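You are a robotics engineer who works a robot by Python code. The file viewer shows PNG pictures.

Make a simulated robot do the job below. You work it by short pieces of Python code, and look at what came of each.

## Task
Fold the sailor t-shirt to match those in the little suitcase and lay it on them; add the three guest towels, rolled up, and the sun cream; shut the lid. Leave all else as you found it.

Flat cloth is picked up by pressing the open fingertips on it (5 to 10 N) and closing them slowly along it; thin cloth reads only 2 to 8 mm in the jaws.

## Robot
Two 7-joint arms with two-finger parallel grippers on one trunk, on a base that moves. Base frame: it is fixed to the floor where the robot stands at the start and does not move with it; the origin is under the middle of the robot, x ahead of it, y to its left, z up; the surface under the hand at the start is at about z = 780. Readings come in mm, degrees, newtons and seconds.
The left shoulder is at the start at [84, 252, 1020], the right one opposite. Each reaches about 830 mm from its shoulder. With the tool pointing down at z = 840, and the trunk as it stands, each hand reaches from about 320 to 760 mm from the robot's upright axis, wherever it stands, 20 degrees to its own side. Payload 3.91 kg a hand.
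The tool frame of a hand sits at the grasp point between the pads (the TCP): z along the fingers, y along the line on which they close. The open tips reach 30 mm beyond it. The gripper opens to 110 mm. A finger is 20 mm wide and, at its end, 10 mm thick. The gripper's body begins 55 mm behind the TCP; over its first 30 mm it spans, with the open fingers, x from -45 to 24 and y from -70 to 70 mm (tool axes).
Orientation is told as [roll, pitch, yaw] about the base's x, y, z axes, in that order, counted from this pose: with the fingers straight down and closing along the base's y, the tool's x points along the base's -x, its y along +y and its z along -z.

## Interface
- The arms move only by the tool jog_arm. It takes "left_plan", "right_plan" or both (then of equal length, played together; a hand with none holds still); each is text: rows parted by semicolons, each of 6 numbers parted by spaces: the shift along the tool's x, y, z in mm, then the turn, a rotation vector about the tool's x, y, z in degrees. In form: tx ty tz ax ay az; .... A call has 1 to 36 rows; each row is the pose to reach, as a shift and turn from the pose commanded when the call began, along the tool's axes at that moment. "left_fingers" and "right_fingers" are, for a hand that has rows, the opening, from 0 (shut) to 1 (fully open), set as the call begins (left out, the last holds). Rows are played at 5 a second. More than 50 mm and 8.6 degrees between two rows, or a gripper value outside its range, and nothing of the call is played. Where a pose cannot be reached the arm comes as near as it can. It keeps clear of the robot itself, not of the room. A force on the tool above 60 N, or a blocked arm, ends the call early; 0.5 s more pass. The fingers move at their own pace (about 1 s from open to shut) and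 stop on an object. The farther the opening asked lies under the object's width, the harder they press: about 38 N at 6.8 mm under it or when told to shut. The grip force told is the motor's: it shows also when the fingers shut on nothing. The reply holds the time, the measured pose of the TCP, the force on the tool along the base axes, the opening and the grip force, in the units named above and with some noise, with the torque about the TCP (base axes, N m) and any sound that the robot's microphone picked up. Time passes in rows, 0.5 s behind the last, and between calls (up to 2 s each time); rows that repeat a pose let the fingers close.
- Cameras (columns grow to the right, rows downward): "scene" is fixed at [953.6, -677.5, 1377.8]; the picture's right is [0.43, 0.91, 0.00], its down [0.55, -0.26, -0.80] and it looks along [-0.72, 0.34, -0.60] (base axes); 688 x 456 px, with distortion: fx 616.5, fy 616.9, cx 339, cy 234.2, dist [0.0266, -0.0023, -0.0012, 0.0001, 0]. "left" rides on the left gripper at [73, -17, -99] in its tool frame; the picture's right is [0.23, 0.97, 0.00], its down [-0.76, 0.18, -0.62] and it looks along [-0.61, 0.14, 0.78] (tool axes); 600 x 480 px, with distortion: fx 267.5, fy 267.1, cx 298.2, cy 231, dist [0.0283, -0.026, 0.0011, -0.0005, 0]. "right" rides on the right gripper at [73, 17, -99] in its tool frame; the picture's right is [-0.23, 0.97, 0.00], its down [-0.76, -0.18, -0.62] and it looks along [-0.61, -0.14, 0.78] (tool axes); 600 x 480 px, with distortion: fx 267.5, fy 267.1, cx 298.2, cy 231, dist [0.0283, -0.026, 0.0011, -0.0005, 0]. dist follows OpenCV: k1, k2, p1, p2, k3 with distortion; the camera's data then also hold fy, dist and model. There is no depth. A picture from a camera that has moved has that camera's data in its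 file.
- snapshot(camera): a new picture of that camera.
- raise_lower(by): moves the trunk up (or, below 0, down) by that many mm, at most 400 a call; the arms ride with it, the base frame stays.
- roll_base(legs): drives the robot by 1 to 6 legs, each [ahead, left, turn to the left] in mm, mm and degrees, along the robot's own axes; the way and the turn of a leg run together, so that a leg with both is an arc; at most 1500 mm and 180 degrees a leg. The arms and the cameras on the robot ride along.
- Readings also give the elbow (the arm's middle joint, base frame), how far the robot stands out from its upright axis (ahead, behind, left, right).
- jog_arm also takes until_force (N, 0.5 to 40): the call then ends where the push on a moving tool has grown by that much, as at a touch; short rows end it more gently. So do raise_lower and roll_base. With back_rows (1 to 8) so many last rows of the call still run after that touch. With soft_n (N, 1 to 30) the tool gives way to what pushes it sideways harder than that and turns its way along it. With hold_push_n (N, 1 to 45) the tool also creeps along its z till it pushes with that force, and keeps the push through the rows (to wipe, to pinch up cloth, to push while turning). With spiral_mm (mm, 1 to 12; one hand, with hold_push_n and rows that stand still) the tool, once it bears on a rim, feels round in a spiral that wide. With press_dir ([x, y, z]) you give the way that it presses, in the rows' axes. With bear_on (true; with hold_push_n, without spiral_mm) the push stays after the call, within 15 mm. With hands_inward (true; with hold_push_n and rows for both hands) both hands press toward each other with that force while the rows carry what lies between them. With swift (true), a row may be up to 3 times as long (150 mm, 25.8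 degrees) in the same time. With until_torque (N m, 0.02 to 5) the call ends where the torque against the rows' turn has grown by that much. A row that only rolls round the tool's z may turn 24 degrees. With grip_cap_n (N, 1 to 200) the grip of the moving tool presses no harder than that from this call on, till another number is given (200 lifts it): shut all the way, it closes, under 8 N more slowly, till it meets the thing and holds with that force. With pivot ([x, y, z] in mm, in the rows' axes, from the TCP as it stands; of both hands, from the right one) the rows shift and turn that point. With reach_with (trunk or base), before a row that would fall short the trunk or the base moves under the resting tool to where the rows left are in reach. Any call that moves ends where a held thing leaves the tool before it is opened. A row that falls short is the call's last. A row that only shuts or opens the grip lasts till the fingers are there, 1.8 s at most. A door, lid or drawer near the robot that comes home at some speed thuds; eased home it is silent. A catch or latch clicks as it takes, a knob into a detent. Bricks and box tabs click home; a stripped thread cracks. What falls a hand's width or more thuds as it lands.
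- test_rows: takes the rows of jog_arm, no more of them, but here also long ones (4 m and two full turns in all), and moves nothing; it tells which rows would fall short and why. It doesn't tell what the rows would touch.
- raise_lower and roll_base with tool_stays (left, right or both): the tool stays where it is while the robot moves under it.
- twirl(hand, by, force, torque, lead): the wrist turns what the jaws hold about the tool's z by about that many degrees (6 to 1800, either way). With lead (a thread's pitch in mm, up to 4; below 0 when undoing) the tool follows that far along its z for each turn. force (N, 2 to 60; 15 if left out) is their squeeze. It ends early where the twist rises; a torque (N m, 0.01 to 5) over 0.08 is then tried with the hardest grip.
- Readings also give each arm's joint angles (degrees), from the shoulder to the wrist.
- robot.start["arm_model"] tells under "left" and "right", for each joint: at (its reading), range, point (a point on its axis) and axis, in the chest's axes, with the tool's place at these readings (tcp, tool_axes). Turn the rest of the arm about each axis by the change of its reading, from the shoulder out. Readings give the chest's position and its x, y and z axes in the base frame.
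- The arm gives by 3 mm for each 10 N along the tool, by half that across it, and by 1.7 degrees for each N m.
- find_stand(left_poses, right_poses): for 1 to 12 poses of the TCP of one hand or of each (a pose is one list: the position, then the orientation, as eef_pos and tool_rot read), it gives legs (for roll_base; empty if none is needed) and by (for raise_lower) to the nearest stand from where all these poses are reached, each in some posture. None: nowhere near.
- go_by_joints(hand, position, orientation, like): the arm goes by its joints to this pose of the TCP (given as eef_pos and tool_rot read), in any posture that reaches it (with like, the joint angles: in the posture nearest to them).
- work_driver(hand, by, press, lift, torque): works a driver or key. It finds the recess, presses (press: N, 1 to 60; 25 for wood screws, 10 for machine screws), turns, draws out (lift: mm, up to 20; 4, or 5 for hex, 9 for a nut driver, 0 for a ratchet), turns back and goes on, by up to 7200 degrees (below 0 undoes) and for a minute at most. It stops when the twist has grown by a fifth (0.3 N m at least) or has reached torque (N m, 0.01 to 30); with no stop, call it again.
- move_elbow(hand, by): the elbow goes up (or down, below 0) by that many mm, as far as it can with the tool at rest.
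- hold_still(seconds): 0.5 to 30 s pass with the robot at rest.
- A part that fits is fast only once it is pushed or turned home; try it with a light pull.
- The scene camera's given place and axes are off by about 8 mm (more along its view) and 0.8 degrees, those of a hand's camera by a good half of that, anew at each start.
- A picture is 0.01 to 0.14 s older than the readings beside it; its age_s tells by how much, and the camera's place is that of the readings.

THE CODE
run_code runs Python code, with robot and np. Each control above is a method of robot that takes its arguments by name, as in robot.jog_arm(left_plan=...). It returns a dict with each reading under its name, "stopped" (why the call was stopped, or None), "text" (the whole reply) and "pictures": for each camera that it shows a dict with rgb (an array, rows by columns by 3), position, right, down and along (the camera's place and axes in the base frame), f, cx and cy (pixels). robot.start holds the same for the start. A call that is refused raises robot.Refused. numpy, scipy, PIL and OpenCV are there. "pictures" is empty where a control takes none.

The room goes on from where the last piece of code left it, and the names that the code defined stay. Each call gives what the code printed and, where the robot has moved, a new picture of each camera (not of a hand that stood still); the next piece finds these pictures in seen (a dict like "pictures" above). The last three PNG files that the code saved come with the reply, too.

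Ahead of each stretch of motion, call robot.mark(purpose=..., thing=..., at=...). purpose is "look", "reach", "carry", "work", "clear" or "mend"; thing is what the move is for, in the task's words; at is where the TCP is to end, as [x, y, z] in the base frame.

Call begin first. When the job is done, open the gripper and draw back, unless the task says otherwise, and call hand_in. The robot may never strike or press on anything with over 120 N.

Request:
begin()

```text
The code runs in /workdir/runs/start0.
clock: 0.0
left_eef_pos: [433.1, -39.8, 995.5]
left_tool_rot: [-0.1, 0.4, 0.4]
left_contact_force: [0.0, 0.0, 0.0]
left_moment: [0.0, 0.0, 0.0]
left_opening: 110.2
left_gripper_force: 0.0
left_joint angles: [138.7, 6.0, -77.2, 92.9, 105.5, -103.1, 90.6]
left_elbow: [406.0, 258.1, 1107.9]
right_eef_pos: [235.1, -711.4, 929.9]
right_tool_rot: [-0.5, -0.2, -0.1]
right_contact_force: [0.0, 0.0, 0.0]
right_moment: [0.0, 0.0, 0.0]
right_opening: 110.2
right_gripper_force: 0.1
right_joint angles: [64.6, 130.0, -57.7, 90.9, -55.0, 71.9, 146.4]
right_elbow: [0.9, -523.0, 1197.0]
trunk travel left (down, up): [-281.0, 234.0]
robot x, y, heading: [1.8, -3.6, 0.0]
stands out: [490.0, 320.0, 320.0, 780.0]
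chest position: [67.5, 0.0, 1031.9]
chest axes: [[0.8229, 0.0, -0.5682], [0.0, 1.0, 0.0], [0.5682, 0.0, 0.8229]]
at 0 s; pictures: scene, right, left
```

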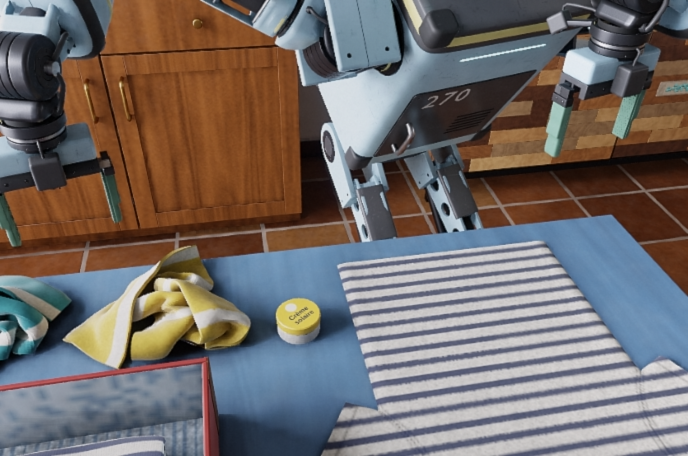

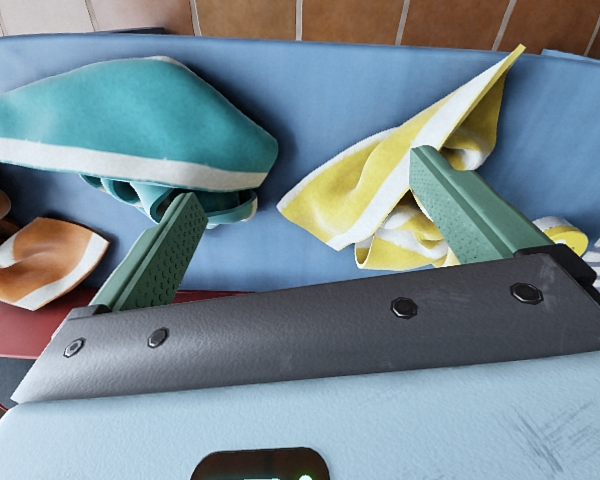

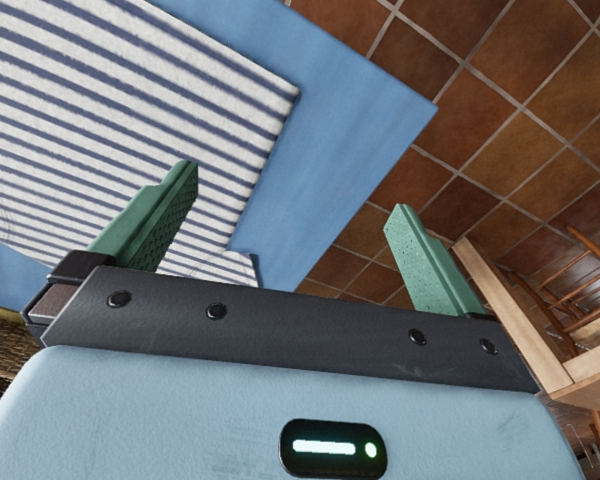

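```python
import numpy as np, cv2, os
from PIL import Image
print(robot.start.keys())
for k,v in robot.start['pictures'].items():
    print(k,{a:(b if a!='rgb' else b.shape) for a,b in v.items()})
print(robot.start['arm_model'])
print(robot.start['text'])
for k,v in robot.start['pictures'].items():
    Image.fromarray(v['rgb']).resize((v['rgb'].shape[1]*2,v['rgb'].shape[0]*2),Image.LANCZOS).save(f's_{k}.png')
print(os.getcwd(), os.listdir('.'))
```

```text
dict_keys(['stopped', 'text', 'clock', 'left_eef_pos', 'left_tool_rot', 'left_contact_force', 'left_moment', 'left_opening', 'left_gripper_force', 'left_joint angles', 'left_elbow', 'right_eef_pos', 'right_tool_rot', 'right_contact_force', 'right_moment', 'right_opening', 'right_gripper_force', 'right_joint angles', 'right_elbow', 'trunk travel left (down, up)', 'robot x, y, heading', 'stands out', 'chest position', 'chest axes', 'pictures', 'arm_model'])
scene {'position': array([ 953.6, -677.5, 1377.8]), 'right': array([0.4252, 0.9051, 0.    ]), 'down': array([ 0.5464, -0.2566, -0.7972]), 'along': array([-0.7216,  0.339 , -0.6037]), 'f': 616.5, 'cx': 339.0, 'cy': 234.2, 'fy': 616.9, 'dist': array([ 0.0266, -0.0023, -0.0012,  0.0001,  0.    ]), 'model': 'radial', 'age_s': 0.054, 'rgb': (456, 688, 3)}
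right {'position': array([ 161.7, -692.4, 1027.7]), 'right': array([ 0.2296,  0.9732, -0.0095]), 'down': array([ 0.7587, -0.1728,  0.6281]), 'along': array([ 0.6096, -0.1514, -0.7781]), 'f': 267.5, 'cx': 298.2, 'cy': 231.0, 'fy': 267.1, 'dist': array([ 0.0283, -0.026 ,  0.0011, -0.0005,  0.    ]), 'model': 'radial', 'age_s': 0.027, 'rgb': (480, 600, 3)}
left {'position': array([ 359.9,  -58.2, 1094.4]), 'right': array([-2.326e-01,  9.726e-01, -8.000e-04]), 'down': array([0.7646, 0.1834, 0.6178]), 'along': array([ 0.601 ,  0.1431, -0.7864]), 'f': 267.5, 'cx': 298.2, 'cy': 231.0, 'fy': 267.1, 'dist': array([ 0.0283, -0.026 ,  0.0011, -0.0005,  0.    ]), 'model': 'radial', 'age_s': 0.05, 'rgb': (480, 600, 3)}
{'left': {'at': [138.67, 6.02, -77.16, 92.87, 105.46, -103.11, 90.64], 'range': [[-66.0, 170.0], [-23.0, 147.0], [-147.0, 147.0], [2.0, 144.0], [-164.0, 164.0], [-115.0, 115.0], [-172.0, 172.0]], 'point': [[20.0, 182.0, 0.0], [20.0, 252.0, 0.0], [85.6, 262.5, 74.6], [235.6, 257.8, 255.2], [242.1, 163.8, 296.2], [214.6, -39.6, 335.0], [245.5, -39.7, 289.5]], 'axis': [[0.0, -1.0, 0.0], [-0.7509, 0.0, 0.6604], [-0.6568, -0.1048, -0.7467], [0.7475, -0.221, -0.6264], [0.1321, 0.9737, -0.1858], [-0.8267, 0.0048, -0.5626], [-0.5626, 0.0011, 0.8267]], 'slides': [False, False, False, False, False, False, False], 'tcp': [321.5, -39.8, 177.9], 'tool_axes': [[-0.8267, -0.0064, -0.5626], [-0.0047, 1.0, -0.0045], [0.5626, -0.0011, -0.8267]]}, 'right': {'at': [64.62, 129.95, -57.74, 90.92, -54.99, 71.85, 146.35], 'range': [[-66.0, 170.0], [-23.0, 147.0], [-147.0, 147.0], [2.0, 144.0], [-164.0, 164.0], [-115.0, 115.0], [-172.0, 172.0]], 'point': [[20.0, -182.0, 0.0], [20.0, -252.0, 0.0], [-37.9, -328.5, 27.5], [-148.7, -523.4, 97.7], [-84.7, -598.8, 125.7], [87.4, -709.7, 167.5], [118.8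, -710.2, 122.4]], 'axis': [[0.0, -1.0, 0.0], [-0.4286, 0.0, -0.9035], [-0.5802, -0.7666, 0.2752], [-0.0072, 0.3427, 0.9394], [0.8237, -0.5306, 0.1999], [0.4603, 0.8316, 0.3109], [0.5713, -0.0094, -0.8207]], 'slides': [False, False, False, False, False, False, False], 'tcp': [195.9, -711.5, 11.6], 'tool_axes': [[-0.8207, 0.0016, -0.5713], [0.0066, 1.0, -0.0068], [0.5713, -0.0094, -0.8207]]}}
clock: 0.0
left_eef_pos: [433.1, -39.8, 995.5]
left_tool_rot: [-0.1, 0.4, 0.4]
left_contact_force: [0.0, 0.0, 0.0]
left_moment: [0.0, 0.0, 0.0]
left_opening: 110.2
left_gripper_force: 0.0
left_joint angles: [138.7, 6.0, -77.2, 92.9, 105.5, -103.1, 90.6]
left_elbow: [406.0, 258.1, 1107.9]
right_eef_pos: [235.1, -711.4, 929.9]
right_tool_rot: [-0.5, -0.2, -0.1]
right_contact_force: [0.0, 0.0, 0.0]
right_moment: [0.0, 0.0, 0.0]
right_opening: 110.2
right_gripper_force: 0.1
right_joint angles: [64.6, 130.0, -57.7, 90.9, -55.0, 71.9, 146.4]
right_elbow: [0.9, -523.0, 1197.0]
trunk travel left (down, up): [-281.0, 234.0]
robot x, y, heading: [1.8, -3.6, 0.0]
stands out: [490.0, 320.0, 320.0, 780.0]
chest position: [67.5, 0.0, 1031.9]
chest axes: [[0.8229, 0.0, -0.5682], [0.0, 1.0, 0.0], [0.5682, 0.0, 0.8229]]
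/workdir/runs/start0 ['now.json', '.link', 's_left.png', '.new', '.mark', '.shown', 's_scene.png', 'printed.txt', 'pics', 's_right.png']
at 0 s; pictures: s_scene.png, s_right.png, s_left.png
```

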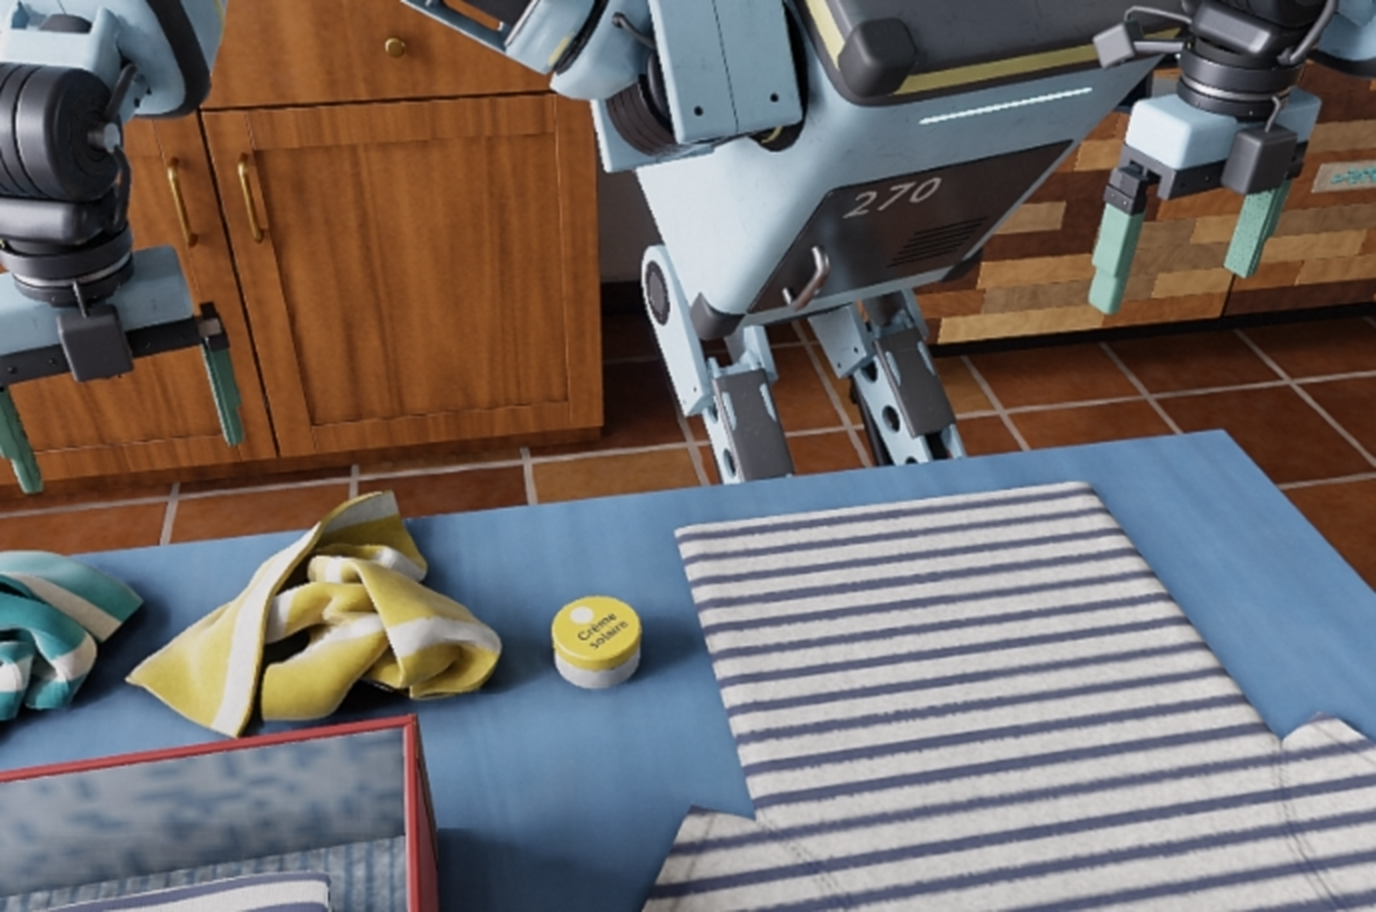

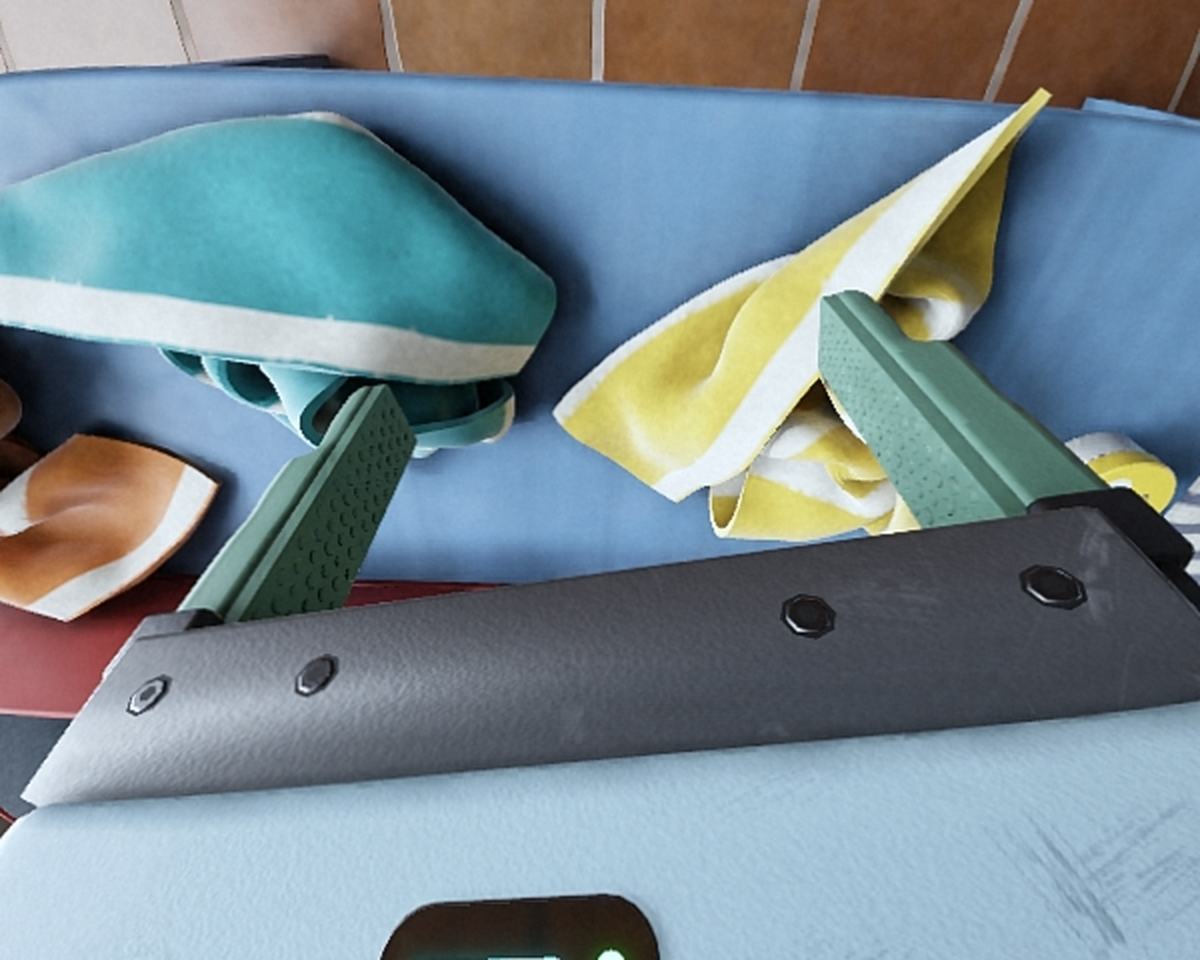

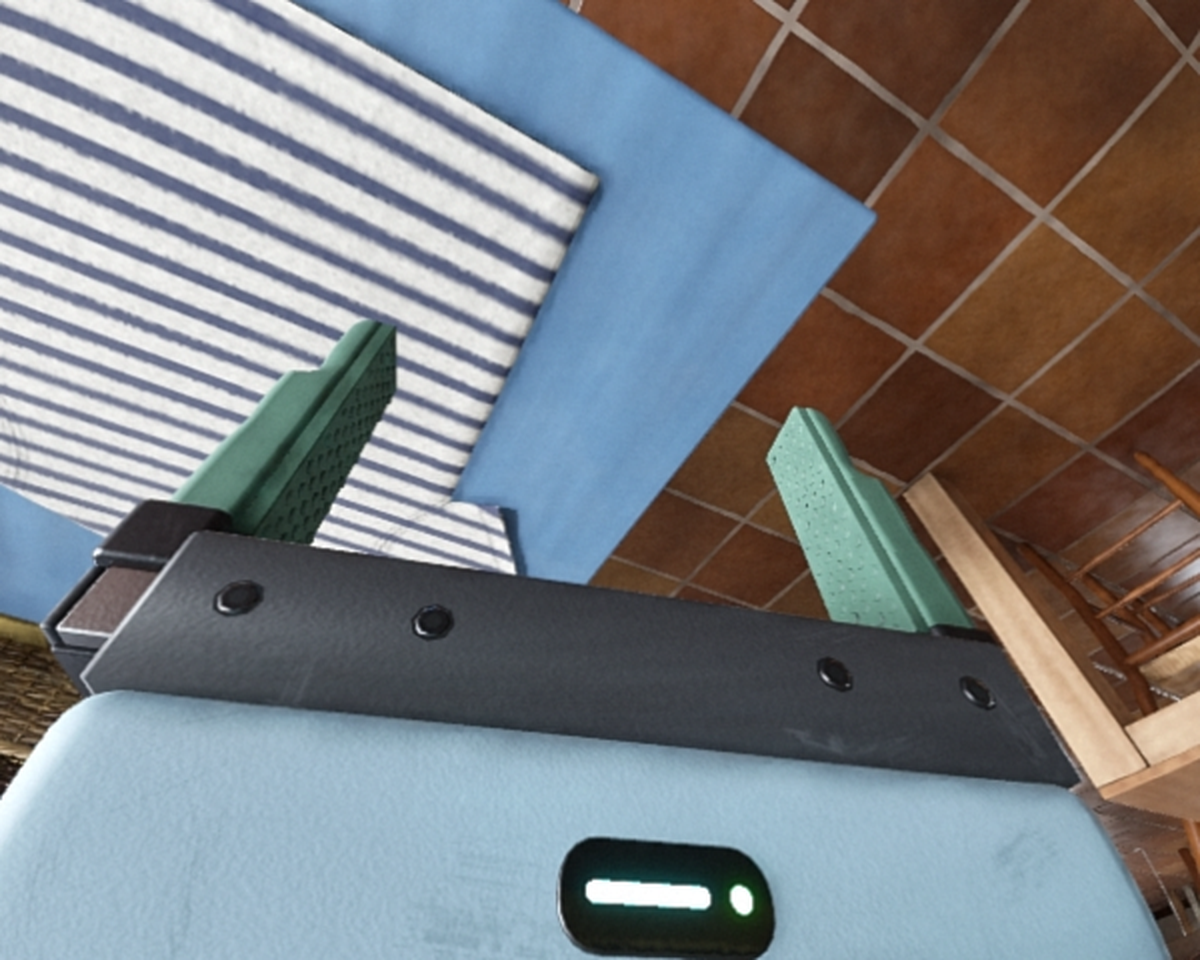

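```python
from scipy.spatial.transform import Rotation as Rot
def Kd(c):
    K=np.array([[c['f'],0,c['cx']],[0,c.get('fy',c['f']),c['cy']],[0,0,1.]])
    return K,np.array(c.get('dist',np.zeros(5)),float)
def Rc(c):
    R=np.array([c['right'],c['down'],c['along']],float)
    u,s,vt=np.linalg.svd(R); return u@vt
def ray(c,u,v):
    K,d=Kd(c)
    p=cv2.undistortPoints(np.array([[[u,v]]],float),K,d)[0,0]
    r=Rc(c).T@np.array([p[0],p[1],1.]); return r/np.linalg.norm(r)
def hit(c,u,v,z=780.):
    r=ray(c,u,v); p=np.array(c['position'],float)
    return p+r*(z-p[2])/r[2]
def proj(c,P):
    P=np.atleast_2d(np.array(P,float))
    q=(P-np.array(c['position']))@Rc(c).T
    K,d=Kd(c)
    zz=np.where(q[:,2]>1,q[:,2],np.nan)
    x=q[:,0]/zz;y=q[:,1]/zz
    r2=x*x+y*y
    f=1+d[0]*r2+d[1]*r2*r2+d[4]*r2**3
    xd=x*f+2*d[2]*x*y+d[3]*(r2+2*x*x); yd=y*f+d[2]*(r2+2*y*y)+2*d[3]*x*y
    bad=~(r2<2.6)
    out=np.stack([K[0,0]*xd+K[0,2],K[1,1]*yd+K[1,2]],1)
    out[bad]=-1e4
    return out
def tri(obs):
    A=np.zeros((3,3));b=np.zeros(3)
    for c,u,v in obs:
        r=ray(c,u,v);M=np.eye(3)-np.outer(r,r);A+=M;b+=M@np.array(c['position'])
    P=np.linalg.solve(A,b)
    return P,[np.round(proj(c,P)[0]-[u,v],1) for c,u,v in obs]
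def ortho(c,x0,x1,y0,y1,z=780.,s=1.0,grid=100,name=None):
    # picture: up = +x, left = +y
    H=int((x1-x0)*s);W=int((y1-y0)*s)
    X,Y=np.meshgrid(x1-np.arange(H)/s,y1-np.arange(W)/s,indexing='ij')
    uv=proj(c,np.stack([X.ravel(),Y.ravel(),np.full(X.size,z)],1)).reshape(H,W,2).astype(np.float32)
    im=cv2.remap(np.ascontiguousarray(c['rgb']),uv[...,0],uv[...,1],cv2.INTER_CUBIC)
    if grid:
        im=im.copy();ov=im.copy()
        for x in np.arange(np.ceil(x0/grid)*grid,x1+1,grid):
            r=int(round((x1-x)*s));cv2.line(ov,(0,r),(W,r),(255,0,255),1)
        for y in np.arange(np.ceil(y0/grid)*grid,y1+1,grid):
            r=int(round((y1-y)*s));cv2.line(ov,(r,0),(r,H),(255,0,255),1)
        im=cv2.addWeighted(ov,0.45,im,0.55,0)
        for x in np.arange(np.ceil(x0/grid)*grid,x1+1,grid):
            r=int(round((x1-x)*s));cv2.putText(im,str(int(x)),(2,r-2),0,0.45,(0,255,0),1)
        for y in np.arange(np.ceil(y0/grid)*grid,y1+1,grid):
            r=int(round((y1-y)*s));cv2.putText(im,str(int(y)),(r+2,12),0,0.45,(0,255,0),1)
    if name: Image.fromarray(im).save(name)
    return im
P0=robot.start['pictures']
for k in P0: ortho(P0[k],-100,1000,-1100,300,s=0.9,name=f'o_{k}.png')
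```

```text
at 0 s; pictures: o_scene.png, o_right.png, o_left.png
```

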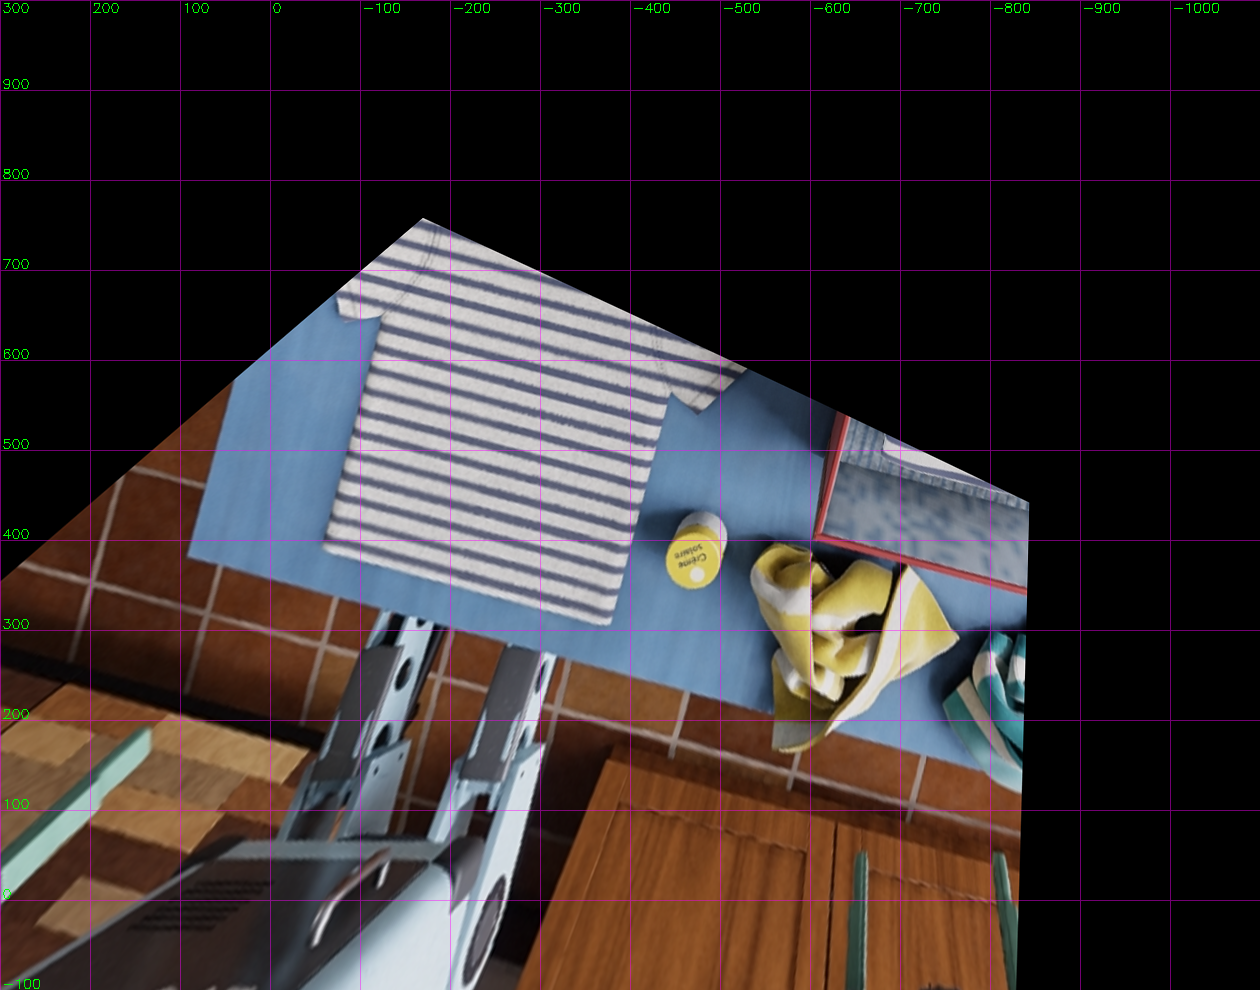

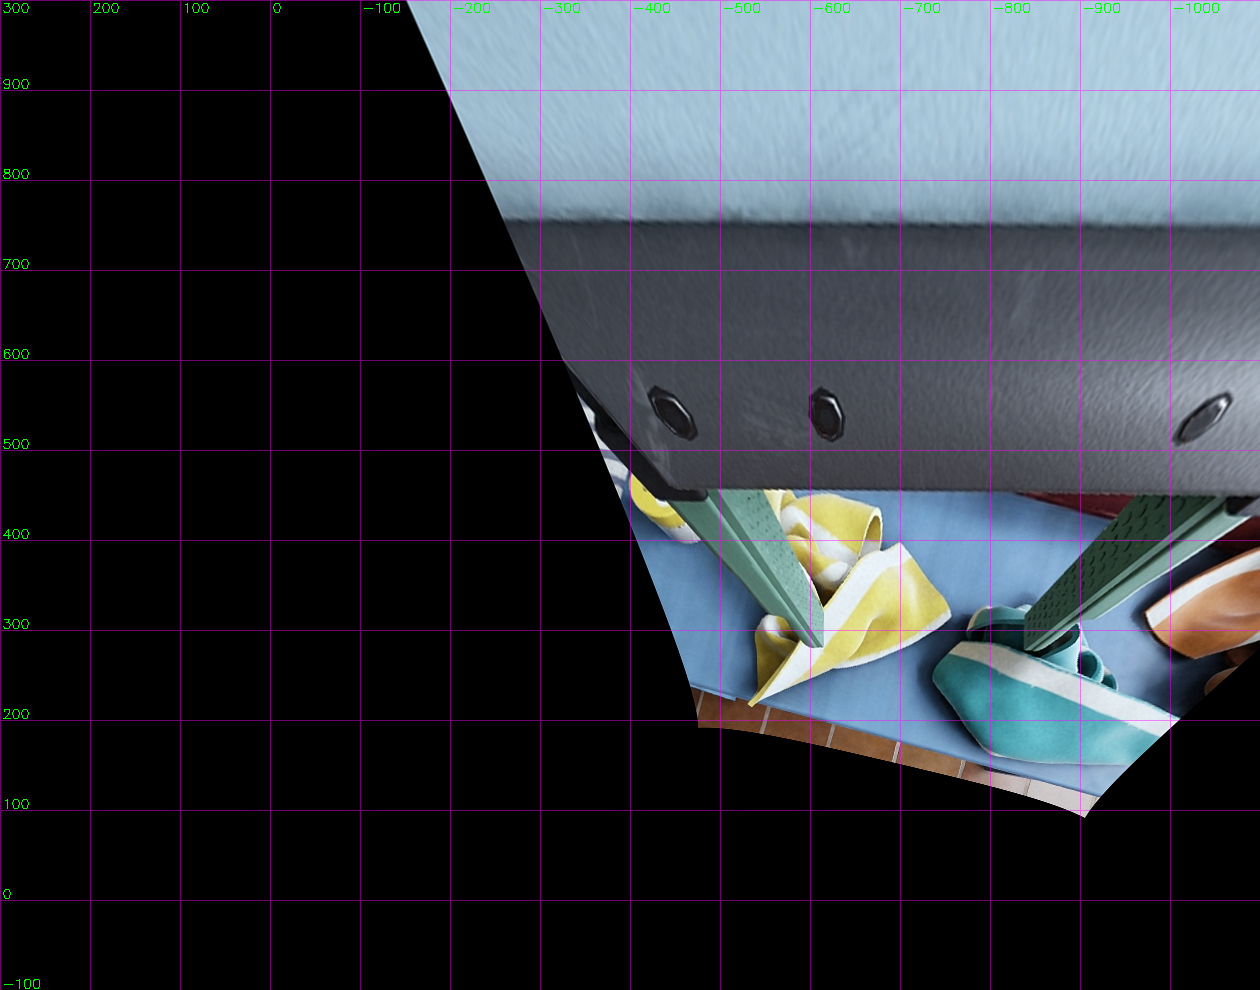

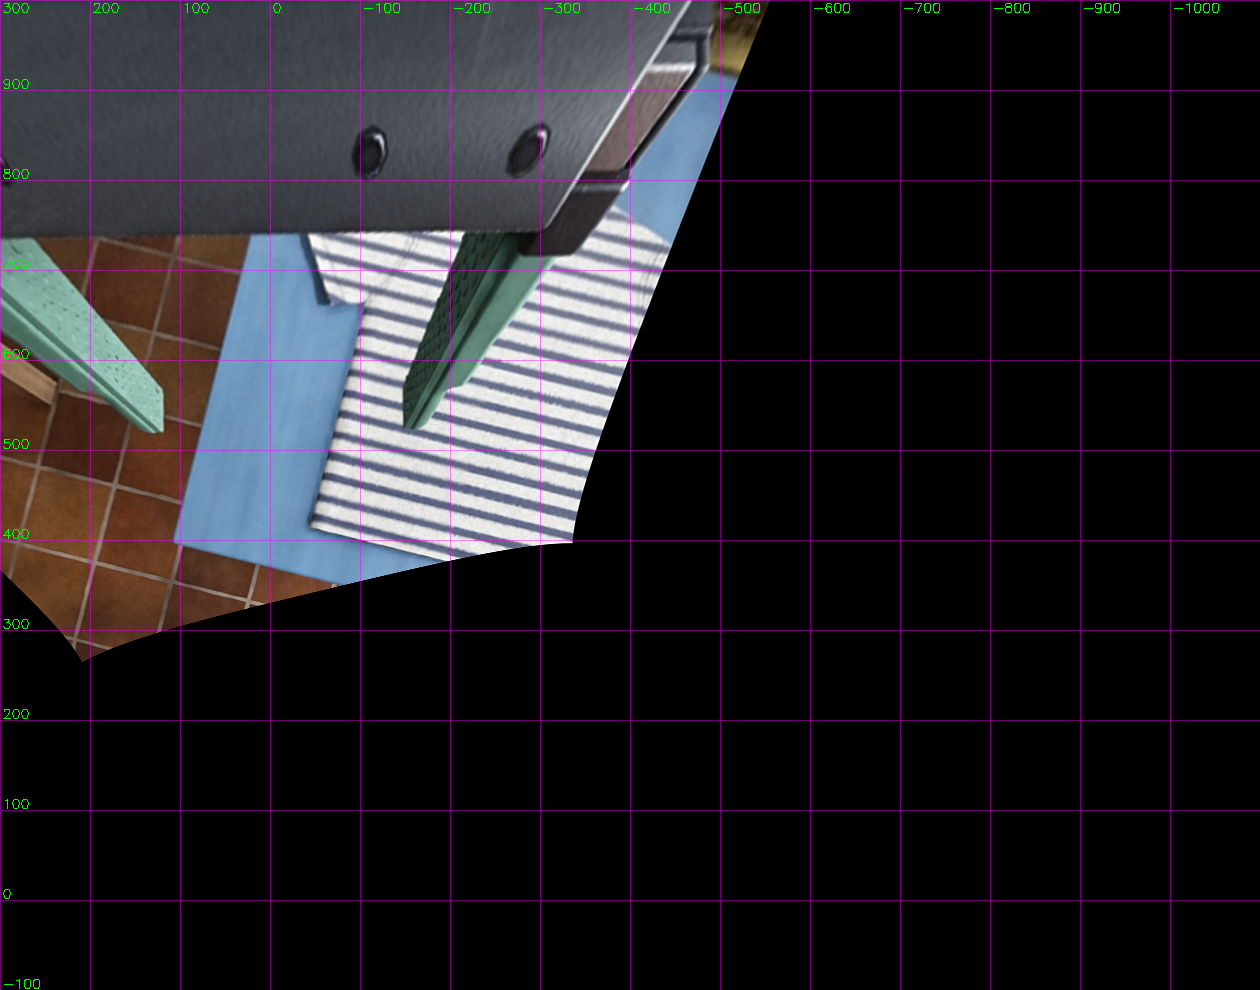

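```python
def crop(c,x0,y0,x1,y1,s=4,name='crop.png'):
    im=c['rgb'] if isinstance(c,dict) else c
    Image.fromarray(im[y0:y1,x0:x1]).resize((int((x1-x0)*s),int((y1-y0)*s)),Image.LANCZOS).save(name)
crop(P0['right'],0,0,300,120,4,'c1.png'); crop(P0['right'],400,0,600,120,5,'c2.png')
S,L,Rr=P0['scene'],P0['left'],P0['right']
print(tri([(S,611.5,215),(L,438,107)]))
print(tri([(S,543,240.5),(L,299.5,91)]))
print(tri([(S,640,371),(L,227,249.5)]))
print(tri([(S,63,341),(Rr,277,207)]))
print(tri([(S,119,368),(Rr,339,250.5)]))
print(tri([(S,196,246),(Rr,521,45)]))
for p in [(L,438,107),(L,283,0),(L,293,291),(Rr,50,35),(Rr,300,40),(Rr,560,55),(S,611.5,215),(S,20,278),(S,688,293)]:
    print(hit(*p).round(0))
for z in (0,200,400,700): print(z,hit(Rr,543,49,z).round(),hit(Rr,165,28,z).round())
for u in (600,700,760,820,860):
    a=np.radians(-15.4)
    def TT(u,v): return [u*np.cos(a)-v*np.sin(a),u*np.sin(a)+v*np.cos(a)]
    print(u,robot.find_stand(left_poses=[TT(u,60)+[810,0,0,-15]],right_poses=[TT(u,-260)+[810,0,0,-15]]))
```

```text
(array([391.19243831,  95.14075495, 786.19355939]), [array([ 5.8, -1.5]), array([-4.8, -7.2])])
(array([406.07235756, -53.87598116, 788.51370176]), [array([9.2, 0.4]), array([ -7.6, -12.6])])
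(array([ 653.54273507, -109.67428383,  778.08992779]), [array([10.2, -1.3]), array([-4.6, -5.9])])
(array([ 309.86821012, -757.87796207,  792.19393708]), [array([ 4.5, -0.5]), array([-4.7,  1.2])])
(array([ 385.46084495, -701.85439541,  793.35770422]), [array([ 3.8, -1.2]), array([-3.7,  0.7])])
(array([ 209.71092977, -559.55120626,  812.11042584]), [array([ 2.1, -2.3]), array([-8.4,  2.8])])
[397. 107. 780.]
[349. -75. 780.]
[737.  22. 780.]
[ 127. -880.  780.]
[ 176. -697.  780.]
[ 229. -501.  780.]
[384.  91. 780.]
[ 137. -808.  780.]
[574.  47. 780.]
0 [413.  39.   0.] [   97. -1106.     0.]
200 [ 364. -103.  200.] [  110. -1025.   200.]
400 [ 315. -245.  400.] [ 122. -945.  400.]
700 [ 242. -459.  700.] [ 141. -824.  700.]
600 {'stopped': None, 'text': 'legs: [[75.0, -75.0, 0.0]]\nby: 0.0', 'legs': [[75.0, -75.0, 0.0]], 'by': 0.0, 'pictures': {}}
700 {'stopped': None, 'text': 'legs: [[150.0, -150.0, 0.0]]\nby: 0.0', 'legs': [[150.0, -150.0, 0.0]], 'by': 0.0, 'pictures': {}}
760 {'stopped': None, 'text': 'legs: [[150.0, -150.0, 0.0], [0.0, 0.0, -15.0]]\nby: 0.0', 'legs': [[150.0, -150.0, 0.0], [0.0, 0.0, -15.0]], 'by': 0.0, 'pictures': {}}
820 {'stopped': None, 'text': 'legs: [[225.0, -225.0, 0.0], [0.0, 0.0, -15.0]]\nby: 0.0', 'legs': [[225.0, -225.0, 0.0], [0.0, 0.0, -15.0]], 'by': 0.0, 'pictures': {}}
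860 {'stopped': None, 'text': 'legs: [[225.0, -225.0, 0.0], [0.0, 0.0, -15.0]]\nby: 0.0', 'legs': [[225.0, -225.0, 0.0], [0.0, 0.0, -15.0]], 'by': 0.0, 'pictures': {}}
at 0 s; pictures: scene, c1.png, c2.png
```

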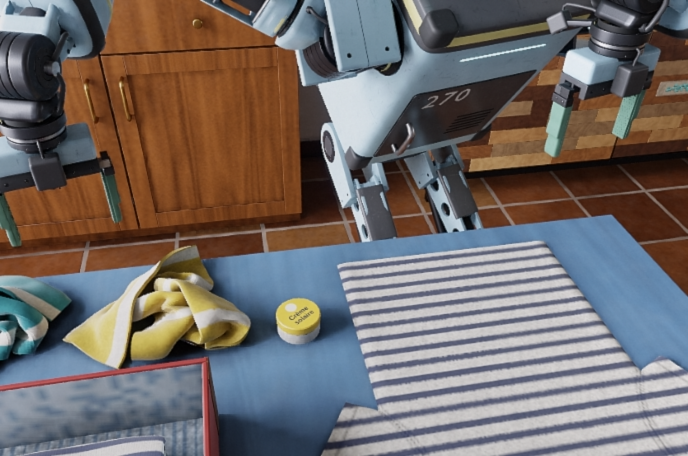

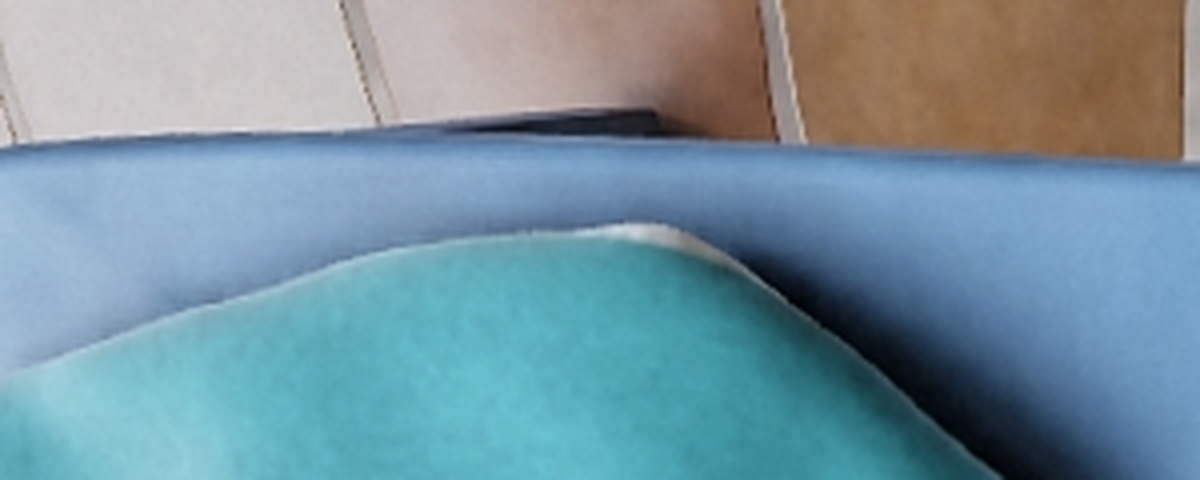

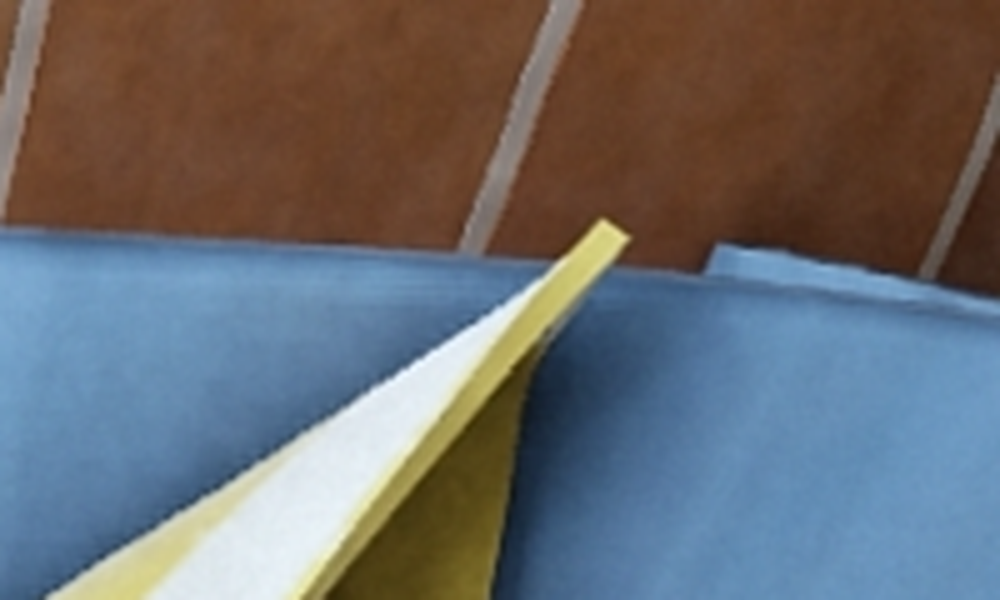

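```python
def hity(c,u,v,y):
    r=ray(c,u,v); p=np.array(c['position'],float); return p+r*(y-p[1])/r[1]
for nm,u,v,y in [('panel bottom mid',428,146,0),('panel top mid',478,81,0),('led',503,53,0),('knee R top',370,187,-75),('knee R low',380,238,-75),('knee L top',447,166,75),('knee L low',465,215,75),('hip',328,143,-130)]:
    print(nm,hity(S,u,v,y).round())
crop(S,290,0,620,250,4,'c1.png')

R0=np.diag([-1.,1,-1])
def Rrpy(rpy): return Rot.from_euler('xyz',rpy,degrees=True).as_matrix()@R0
def rpyR(R): return Rot.from_matrix(R@R0.T).as_euler('xyz',degrees=True)
TH=-15.4
RT=Rot.from_euler('z',TH,degrees=True).as_matrix()
def T(u,v,z): return RT@np.array([u,v,z],float)       # table frame -> base
def Ti(p): return RT.T@np.array(p,float)
def OR(yaw=0,pitch=0,roll=0):
    # table-frame orientation: first yaw about vertical, then lean: pitch>0 fingers point forward(+u), roll>0 fingers point left(+v)
    return RT@Rot.from_rotvec([roll,-pitch,0],degrees=True).as_matrix()@Rot.from_euler('z',yaw,degrees=True).as_matrix()@R0
ST=dict(robot.start)
def upd(r):
    for k,v in r.items():
        if k!='pictures': ST[k]=v
    return r
def cur(h): return np.array(ST[h+'_eef_pos'],float),Rrpy(ST[h+'_tool_rot'])
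def show(r=None):
    if r is not None and r.get('stopped'): print('STOPPED:',r['stopped'])
    for h in ('left','right'):
        p,R=cur(h); Rt=RT.T@R
        print(h[0],'uvz',Ti(p).round(1),'zaxis',Rt[:,2].round(2),'yaxis',Rt[:,1].round(2),'F',(RT.T@np.array(ST[h+'_contact_force'])).round(1),'open',ST[h+'_opening'],'gf',ST[h+'_gripper_force'],'q',np.round(ST[h+'_joint angles']).astype(int).tolist(),'elb',Ti(ST[h+'_elbow']).round())
    b=ST['robot x, y, heading']
    print('t',ST['clock'],'base uv',Ti([b[0],b[1],0])[:2].round(),'hd',round(b[2]-TH,1),'chest',Ti(ST['chest position']).round(),'travel',ST['trunk travel left (down, up)'],'out',ST['stands out'])
show()
print(OR(0,30,0)[:,2]@RT, OR(0,0,30)[:,2]@RT)
```

```text
panel bottom mid [-35.   0. 722.]
panel top mid [102.   0. 923.]
led [157.   0. 993.]
knee R top [-153.  -75.  569.]
knee R low [-92. -75. 456.]
knee L top [-59.  75. 640.]
knee L low [ 31.  75. 558.]
hip [-275. -130.  640.]
l uvz [428.1  76.6 995.5] zaxis [-0.01 -0.   -1.  ] yaxis [-0.27  0.96 -0.  ] F [0. 0. 0.] open 110.2 gf 0.0 q [139, 6, -77, 93, 106, -103, 91] elb [ 323.  357. 1108.]
r uvz [ 415.6 -623.4  929.9] zaxis [ 0.01 -0.01 -1.  ] yaxis [-0.26  0.96 -0.01] F [0. 0. 0.] open 110.2 gf 0.1 q [65, 130, -58, 91, -55, 72, 146] elb [ 140. -504. 1197.]
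t 0.0 base uv [ 3. -3.] hd 15.4 chest [  65.   18. 1032.] travel [-281.0, 234.0] out [490.0, 320.0, 320.0, 780.0]
[ 5.00000000e-01  1.80857234e-17 -8.66025404e-01] [-2.16875493e-17  5.00000000e-01 -8.66025404e-01]
at 0 s; pictures: c1.png
```

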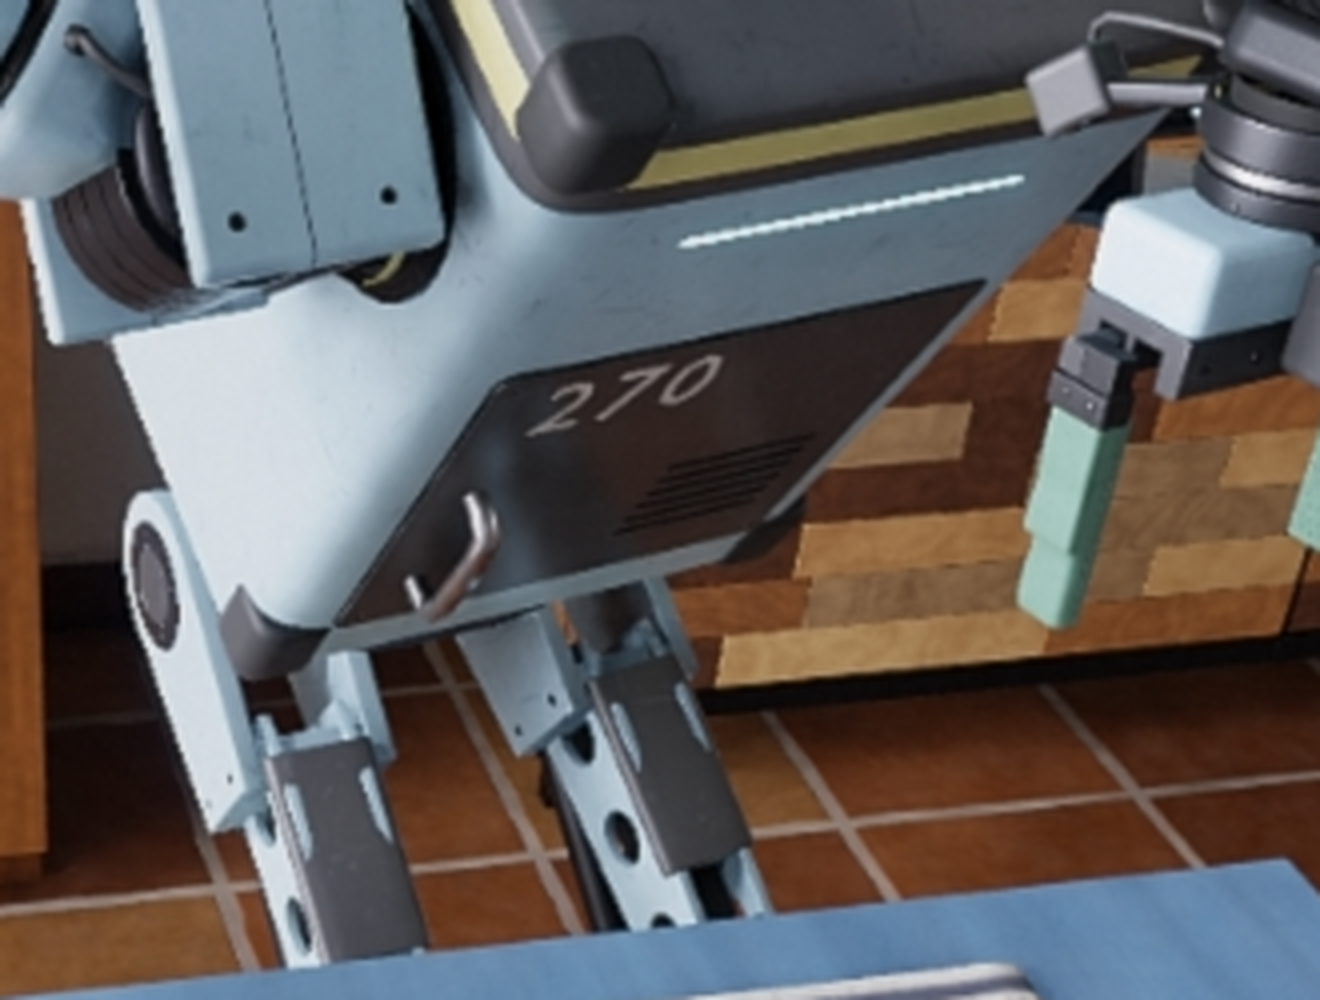

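```python
from scipy.spatial.transform import Slerp
def seg_n(a,b,step,astep):
    d=np.linalg.norm(b[0]-a[0]); an=np.degrees(Rot.from_matrix(a[1].T@b[1]).magnitude())
    return max(1,int(np.ceil(max(d/step,an/astep)-1e-6)))
def interp(a,b,n):
    rv=Rot.from_matrix(a[1].T@b[1]).as_rotvec()
    return [(a[0]+(b[0]-a[0])*k/n,a[1]@Rot.from_rotvec(rv*k/n).as_matrix()) for k in range(1,n+1)]
def rows_of(start,poses):
    p0,Ra=start; out=[]
    for p,R in poses:
        d=Ra.T@(p-p0); rv=Rot.from_matrix(Ra.T@R).as_rotvec(degrees=True)
        out.append(' '.join(f'{x:.2f}' for x in list(d)+list(rv)))
    return '; '.join(out)
def plan(L=None,R=None,step=45,astep=8.0,hold=0):
    W={h:w for h,w in (('left',L),('right',R)) if w}
    nseg=max(len(w) for w in W.values())
    P={h:[] for h in W}; last={h:cur(h) for h in W}
    for i in range(nseg):
        tg={}
        for h,w in W.items():
            x=w[min(i,len(w)-1)]
            tg[h]=(np.array(x[0],float),last[h][1] if x[1] is None else x[1])
        st=min([w[i][2] for w in W.values() if i<len(w) and len(w[i])>2]+[step])
        n=max(seg_n(last[h],tg[h],st,astep) for h in W)
        for h in W: P[h]+=interp(last[h],tg[h],n); last[h]=tg[h]
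    for h in W: P[h]+=[P[h][-1]]*hold
    return P
def kwrows(P): return {h+'_plan':rows_of(cur(h),P[h]) for h in P}
def test(L=None,R=None,**k):
    P=plan(L,R,**k); r=robot.test_rows(**kwrows(P)); print('rows',len(next(iter(P.values()))),r['text'][:900]); return r
PIC={}
def play(P,lf=None,rf=None,quiet=False,**kw):
    a=kwrows(P)
    if lf is not None: a['left_fingers']=lf
    if rf is not None: a['right_fingers']=rf
    r=upd(robot.jog_arm(**a,**kw)); PIC.update(r.get('pictures',{}))
    for ln in r['text'].split('\n'):
        if not any(ln.startswith(s) for s in ('clock','left_','right_','trunk travel','robot x','stands out','chest')): print('  |',ln)
    if not quiet: show(r)
    return r
def go(L=None,R=None,lf=None,rf=None,step=45,astep=8.0,hold=0,quiet=False,**kw):
    return play(plan(L,R,step,astep,hold),lf,rf,quiet,**kw)
def mark(purpose,thing,p): robot.mark(purpose=purpose,thing=thing,at=[float(round(x,1)) for x in p])
def drive(u,v,hd=0,**kw):
    b=ST['robot x, y, heading']; th=(TH+hd)-b[2]
    d=T(u,v,0)[:2]-np.array(b[:2]); a=np.radians(b[2]+th/2)
    loc=np.array([[np.cos(a),np.sin(a)],[-np.sin(a),np.cos(a)]])@d/np.sinc(np.radians(th)/2/np.pi)
    r=upd(robot.roll_base(legs=[[float(loc[0]),float(loc[1]),float(th)]],**kw)); PIC.update(r.get('pictures',{})); show(r); return r
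def snap(k):
    r=robot.snapshot(camera=k); c=r['pictures'][k]; PIC[k]=c; return c
def tomap(c,u0,u1,v0,v1,z=780.,s=1.0,grid=50,name=None):
    d=dict(c); d['position']=Ti(c['position'])
    for k in ('right','down','along'): d[k]=Ti(c[k])
    return ortho(d,u0,u1,v0,v1,z,s,grid,name)
def hT(c,u,v,z=780.): return Ti(hit(c,u,v,z)).round(1)
def big(c,name,s=2): Image.fromarray(c['rgb']).resize((int(c['rgb'].shape[1]*s),int(c['rgb'].shape[0]*s)),Image.LANCZOS).save(name)
mark('reach','sailor t-shirt',T(530,-140,995))
r=drive(100,-105)
print(r['text'])
```

```text
l uvz [ 531.4 -142.2  995.4] zaxis [-0.01 -0.   -1.  ] yaxis [-0.01  1.    0.  ] F [ 0.  -0.1  0. ] open 110.2 gf 0.0 q [139, 6, -77, 93, 106, -103, 91] elb [ 505.  155. 1108.]
r uvz [ 333.6 -813.9  929.8] zaxis [ 0.   -0.01 -1.  ] yaxis [ 0.    1.   -0.01] F [ 0.2  0.1 -0.2] open 110.2 gf 0.0 q [65, 130, -58, 91, -55, 72, 146] elb [  99. -625. 1197.]
t 2.0 base uv [  98. -103.] hd 0.1 chest [ 166. -102. 1032.] travel [-281.0, 234.0] out [490.0, 320.0, 320.0, 780.0]
clock: 2.0
left_eef_pos: [474.6, -278.2, 995.4]
left_tool_rot: [0.0, 0.4, -15.0]
left_contact_force: [0.0, -0.1, 0.0]
left_moment: [0.01, -0.01, 0.0]
left_opening: 110.2
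left_gripper_force: 0.0
left_joint angles: [138.7, 6.0, -77.2, 92.9, 105.5, -103.1, 90.6]
left_elbow: [528.0, 15.8, 1108.0]
right_eef_pos: [105.5, -873.3, 929.8]
right_tool_rot: [-0.5, -0.2, -15.5]
right_contact_force: [0.2, 0.1, -0.2]
right_moment: [-0.01, 0.03, 0.0]
right_opening: 110.2
right_gripper_force: 0.0
right_joint angles: [64.6, 130.0, -57.7, 90.9, -55.0, 71.8, 146.4]
right_elbow: [-71.0, -629.2, 1197.0]
trunk travel left (down, up): [-281.0, 234.0]
robot x, y, heading: [67.3, -125.7, -15.3]
stands out: [490.0, 320.0, 320.0, 780.0]
chest position: [132.6, -142.8, 1031.7]
chest axes: [[0.7933, -0.2182, -0.5683], [0.2655, 0.9641, 0.0004], [0.5479, -0.1512, 0.8228]]
at 2 s; pictures: scene, right, left
```

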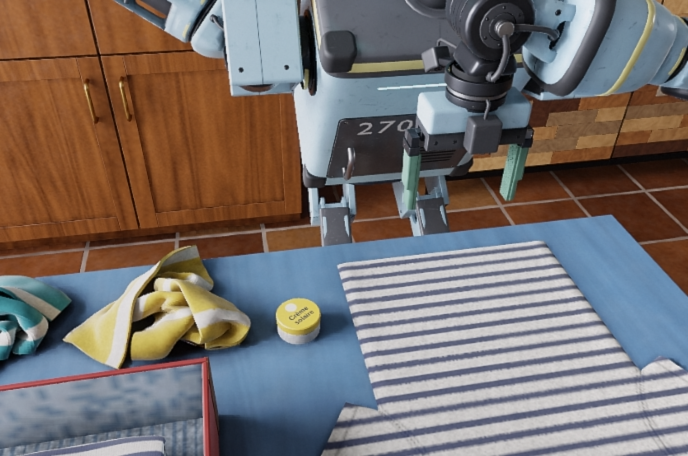

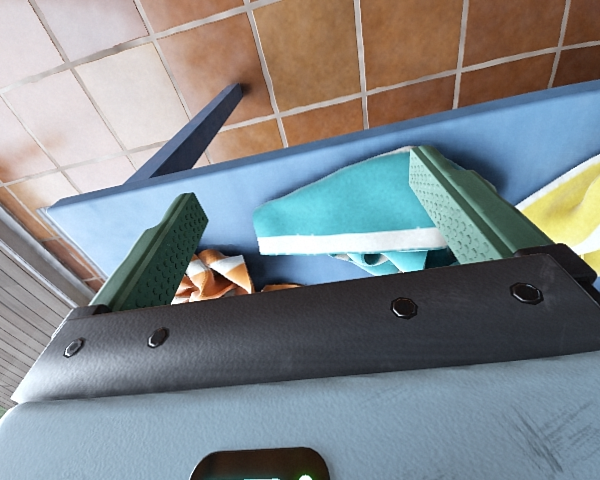

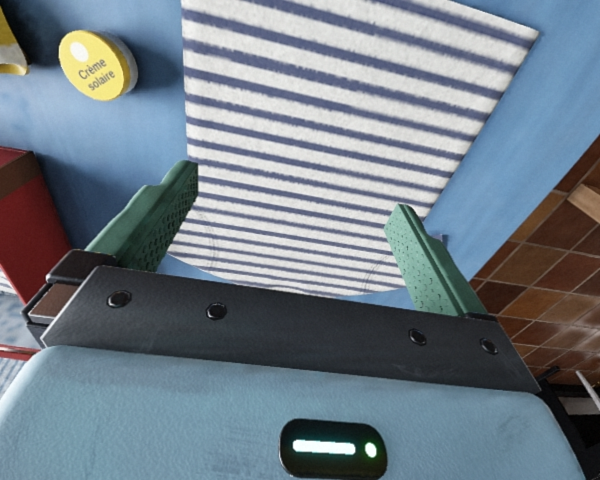

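```python
PIC.update(seen); L1=seen['left']; R1=seen['right']
tomap(L1,300,1100,-700,300,s=1.2,name='m1.png')
tomap(R1,200,900,-1300,-400,s=1.0,name='m2.png')
for tgt in [(560,-690,1130),(600,-680,1100),(540,-660,1160)]:
    test(R=[(T(*tgt),OR(0))])
```

```text
rows 8 every row is in reach
rows 8 every row is in reach
rows 8 every row is in reach
at 2 s; pictures: scene, m1.png, m2.png
```

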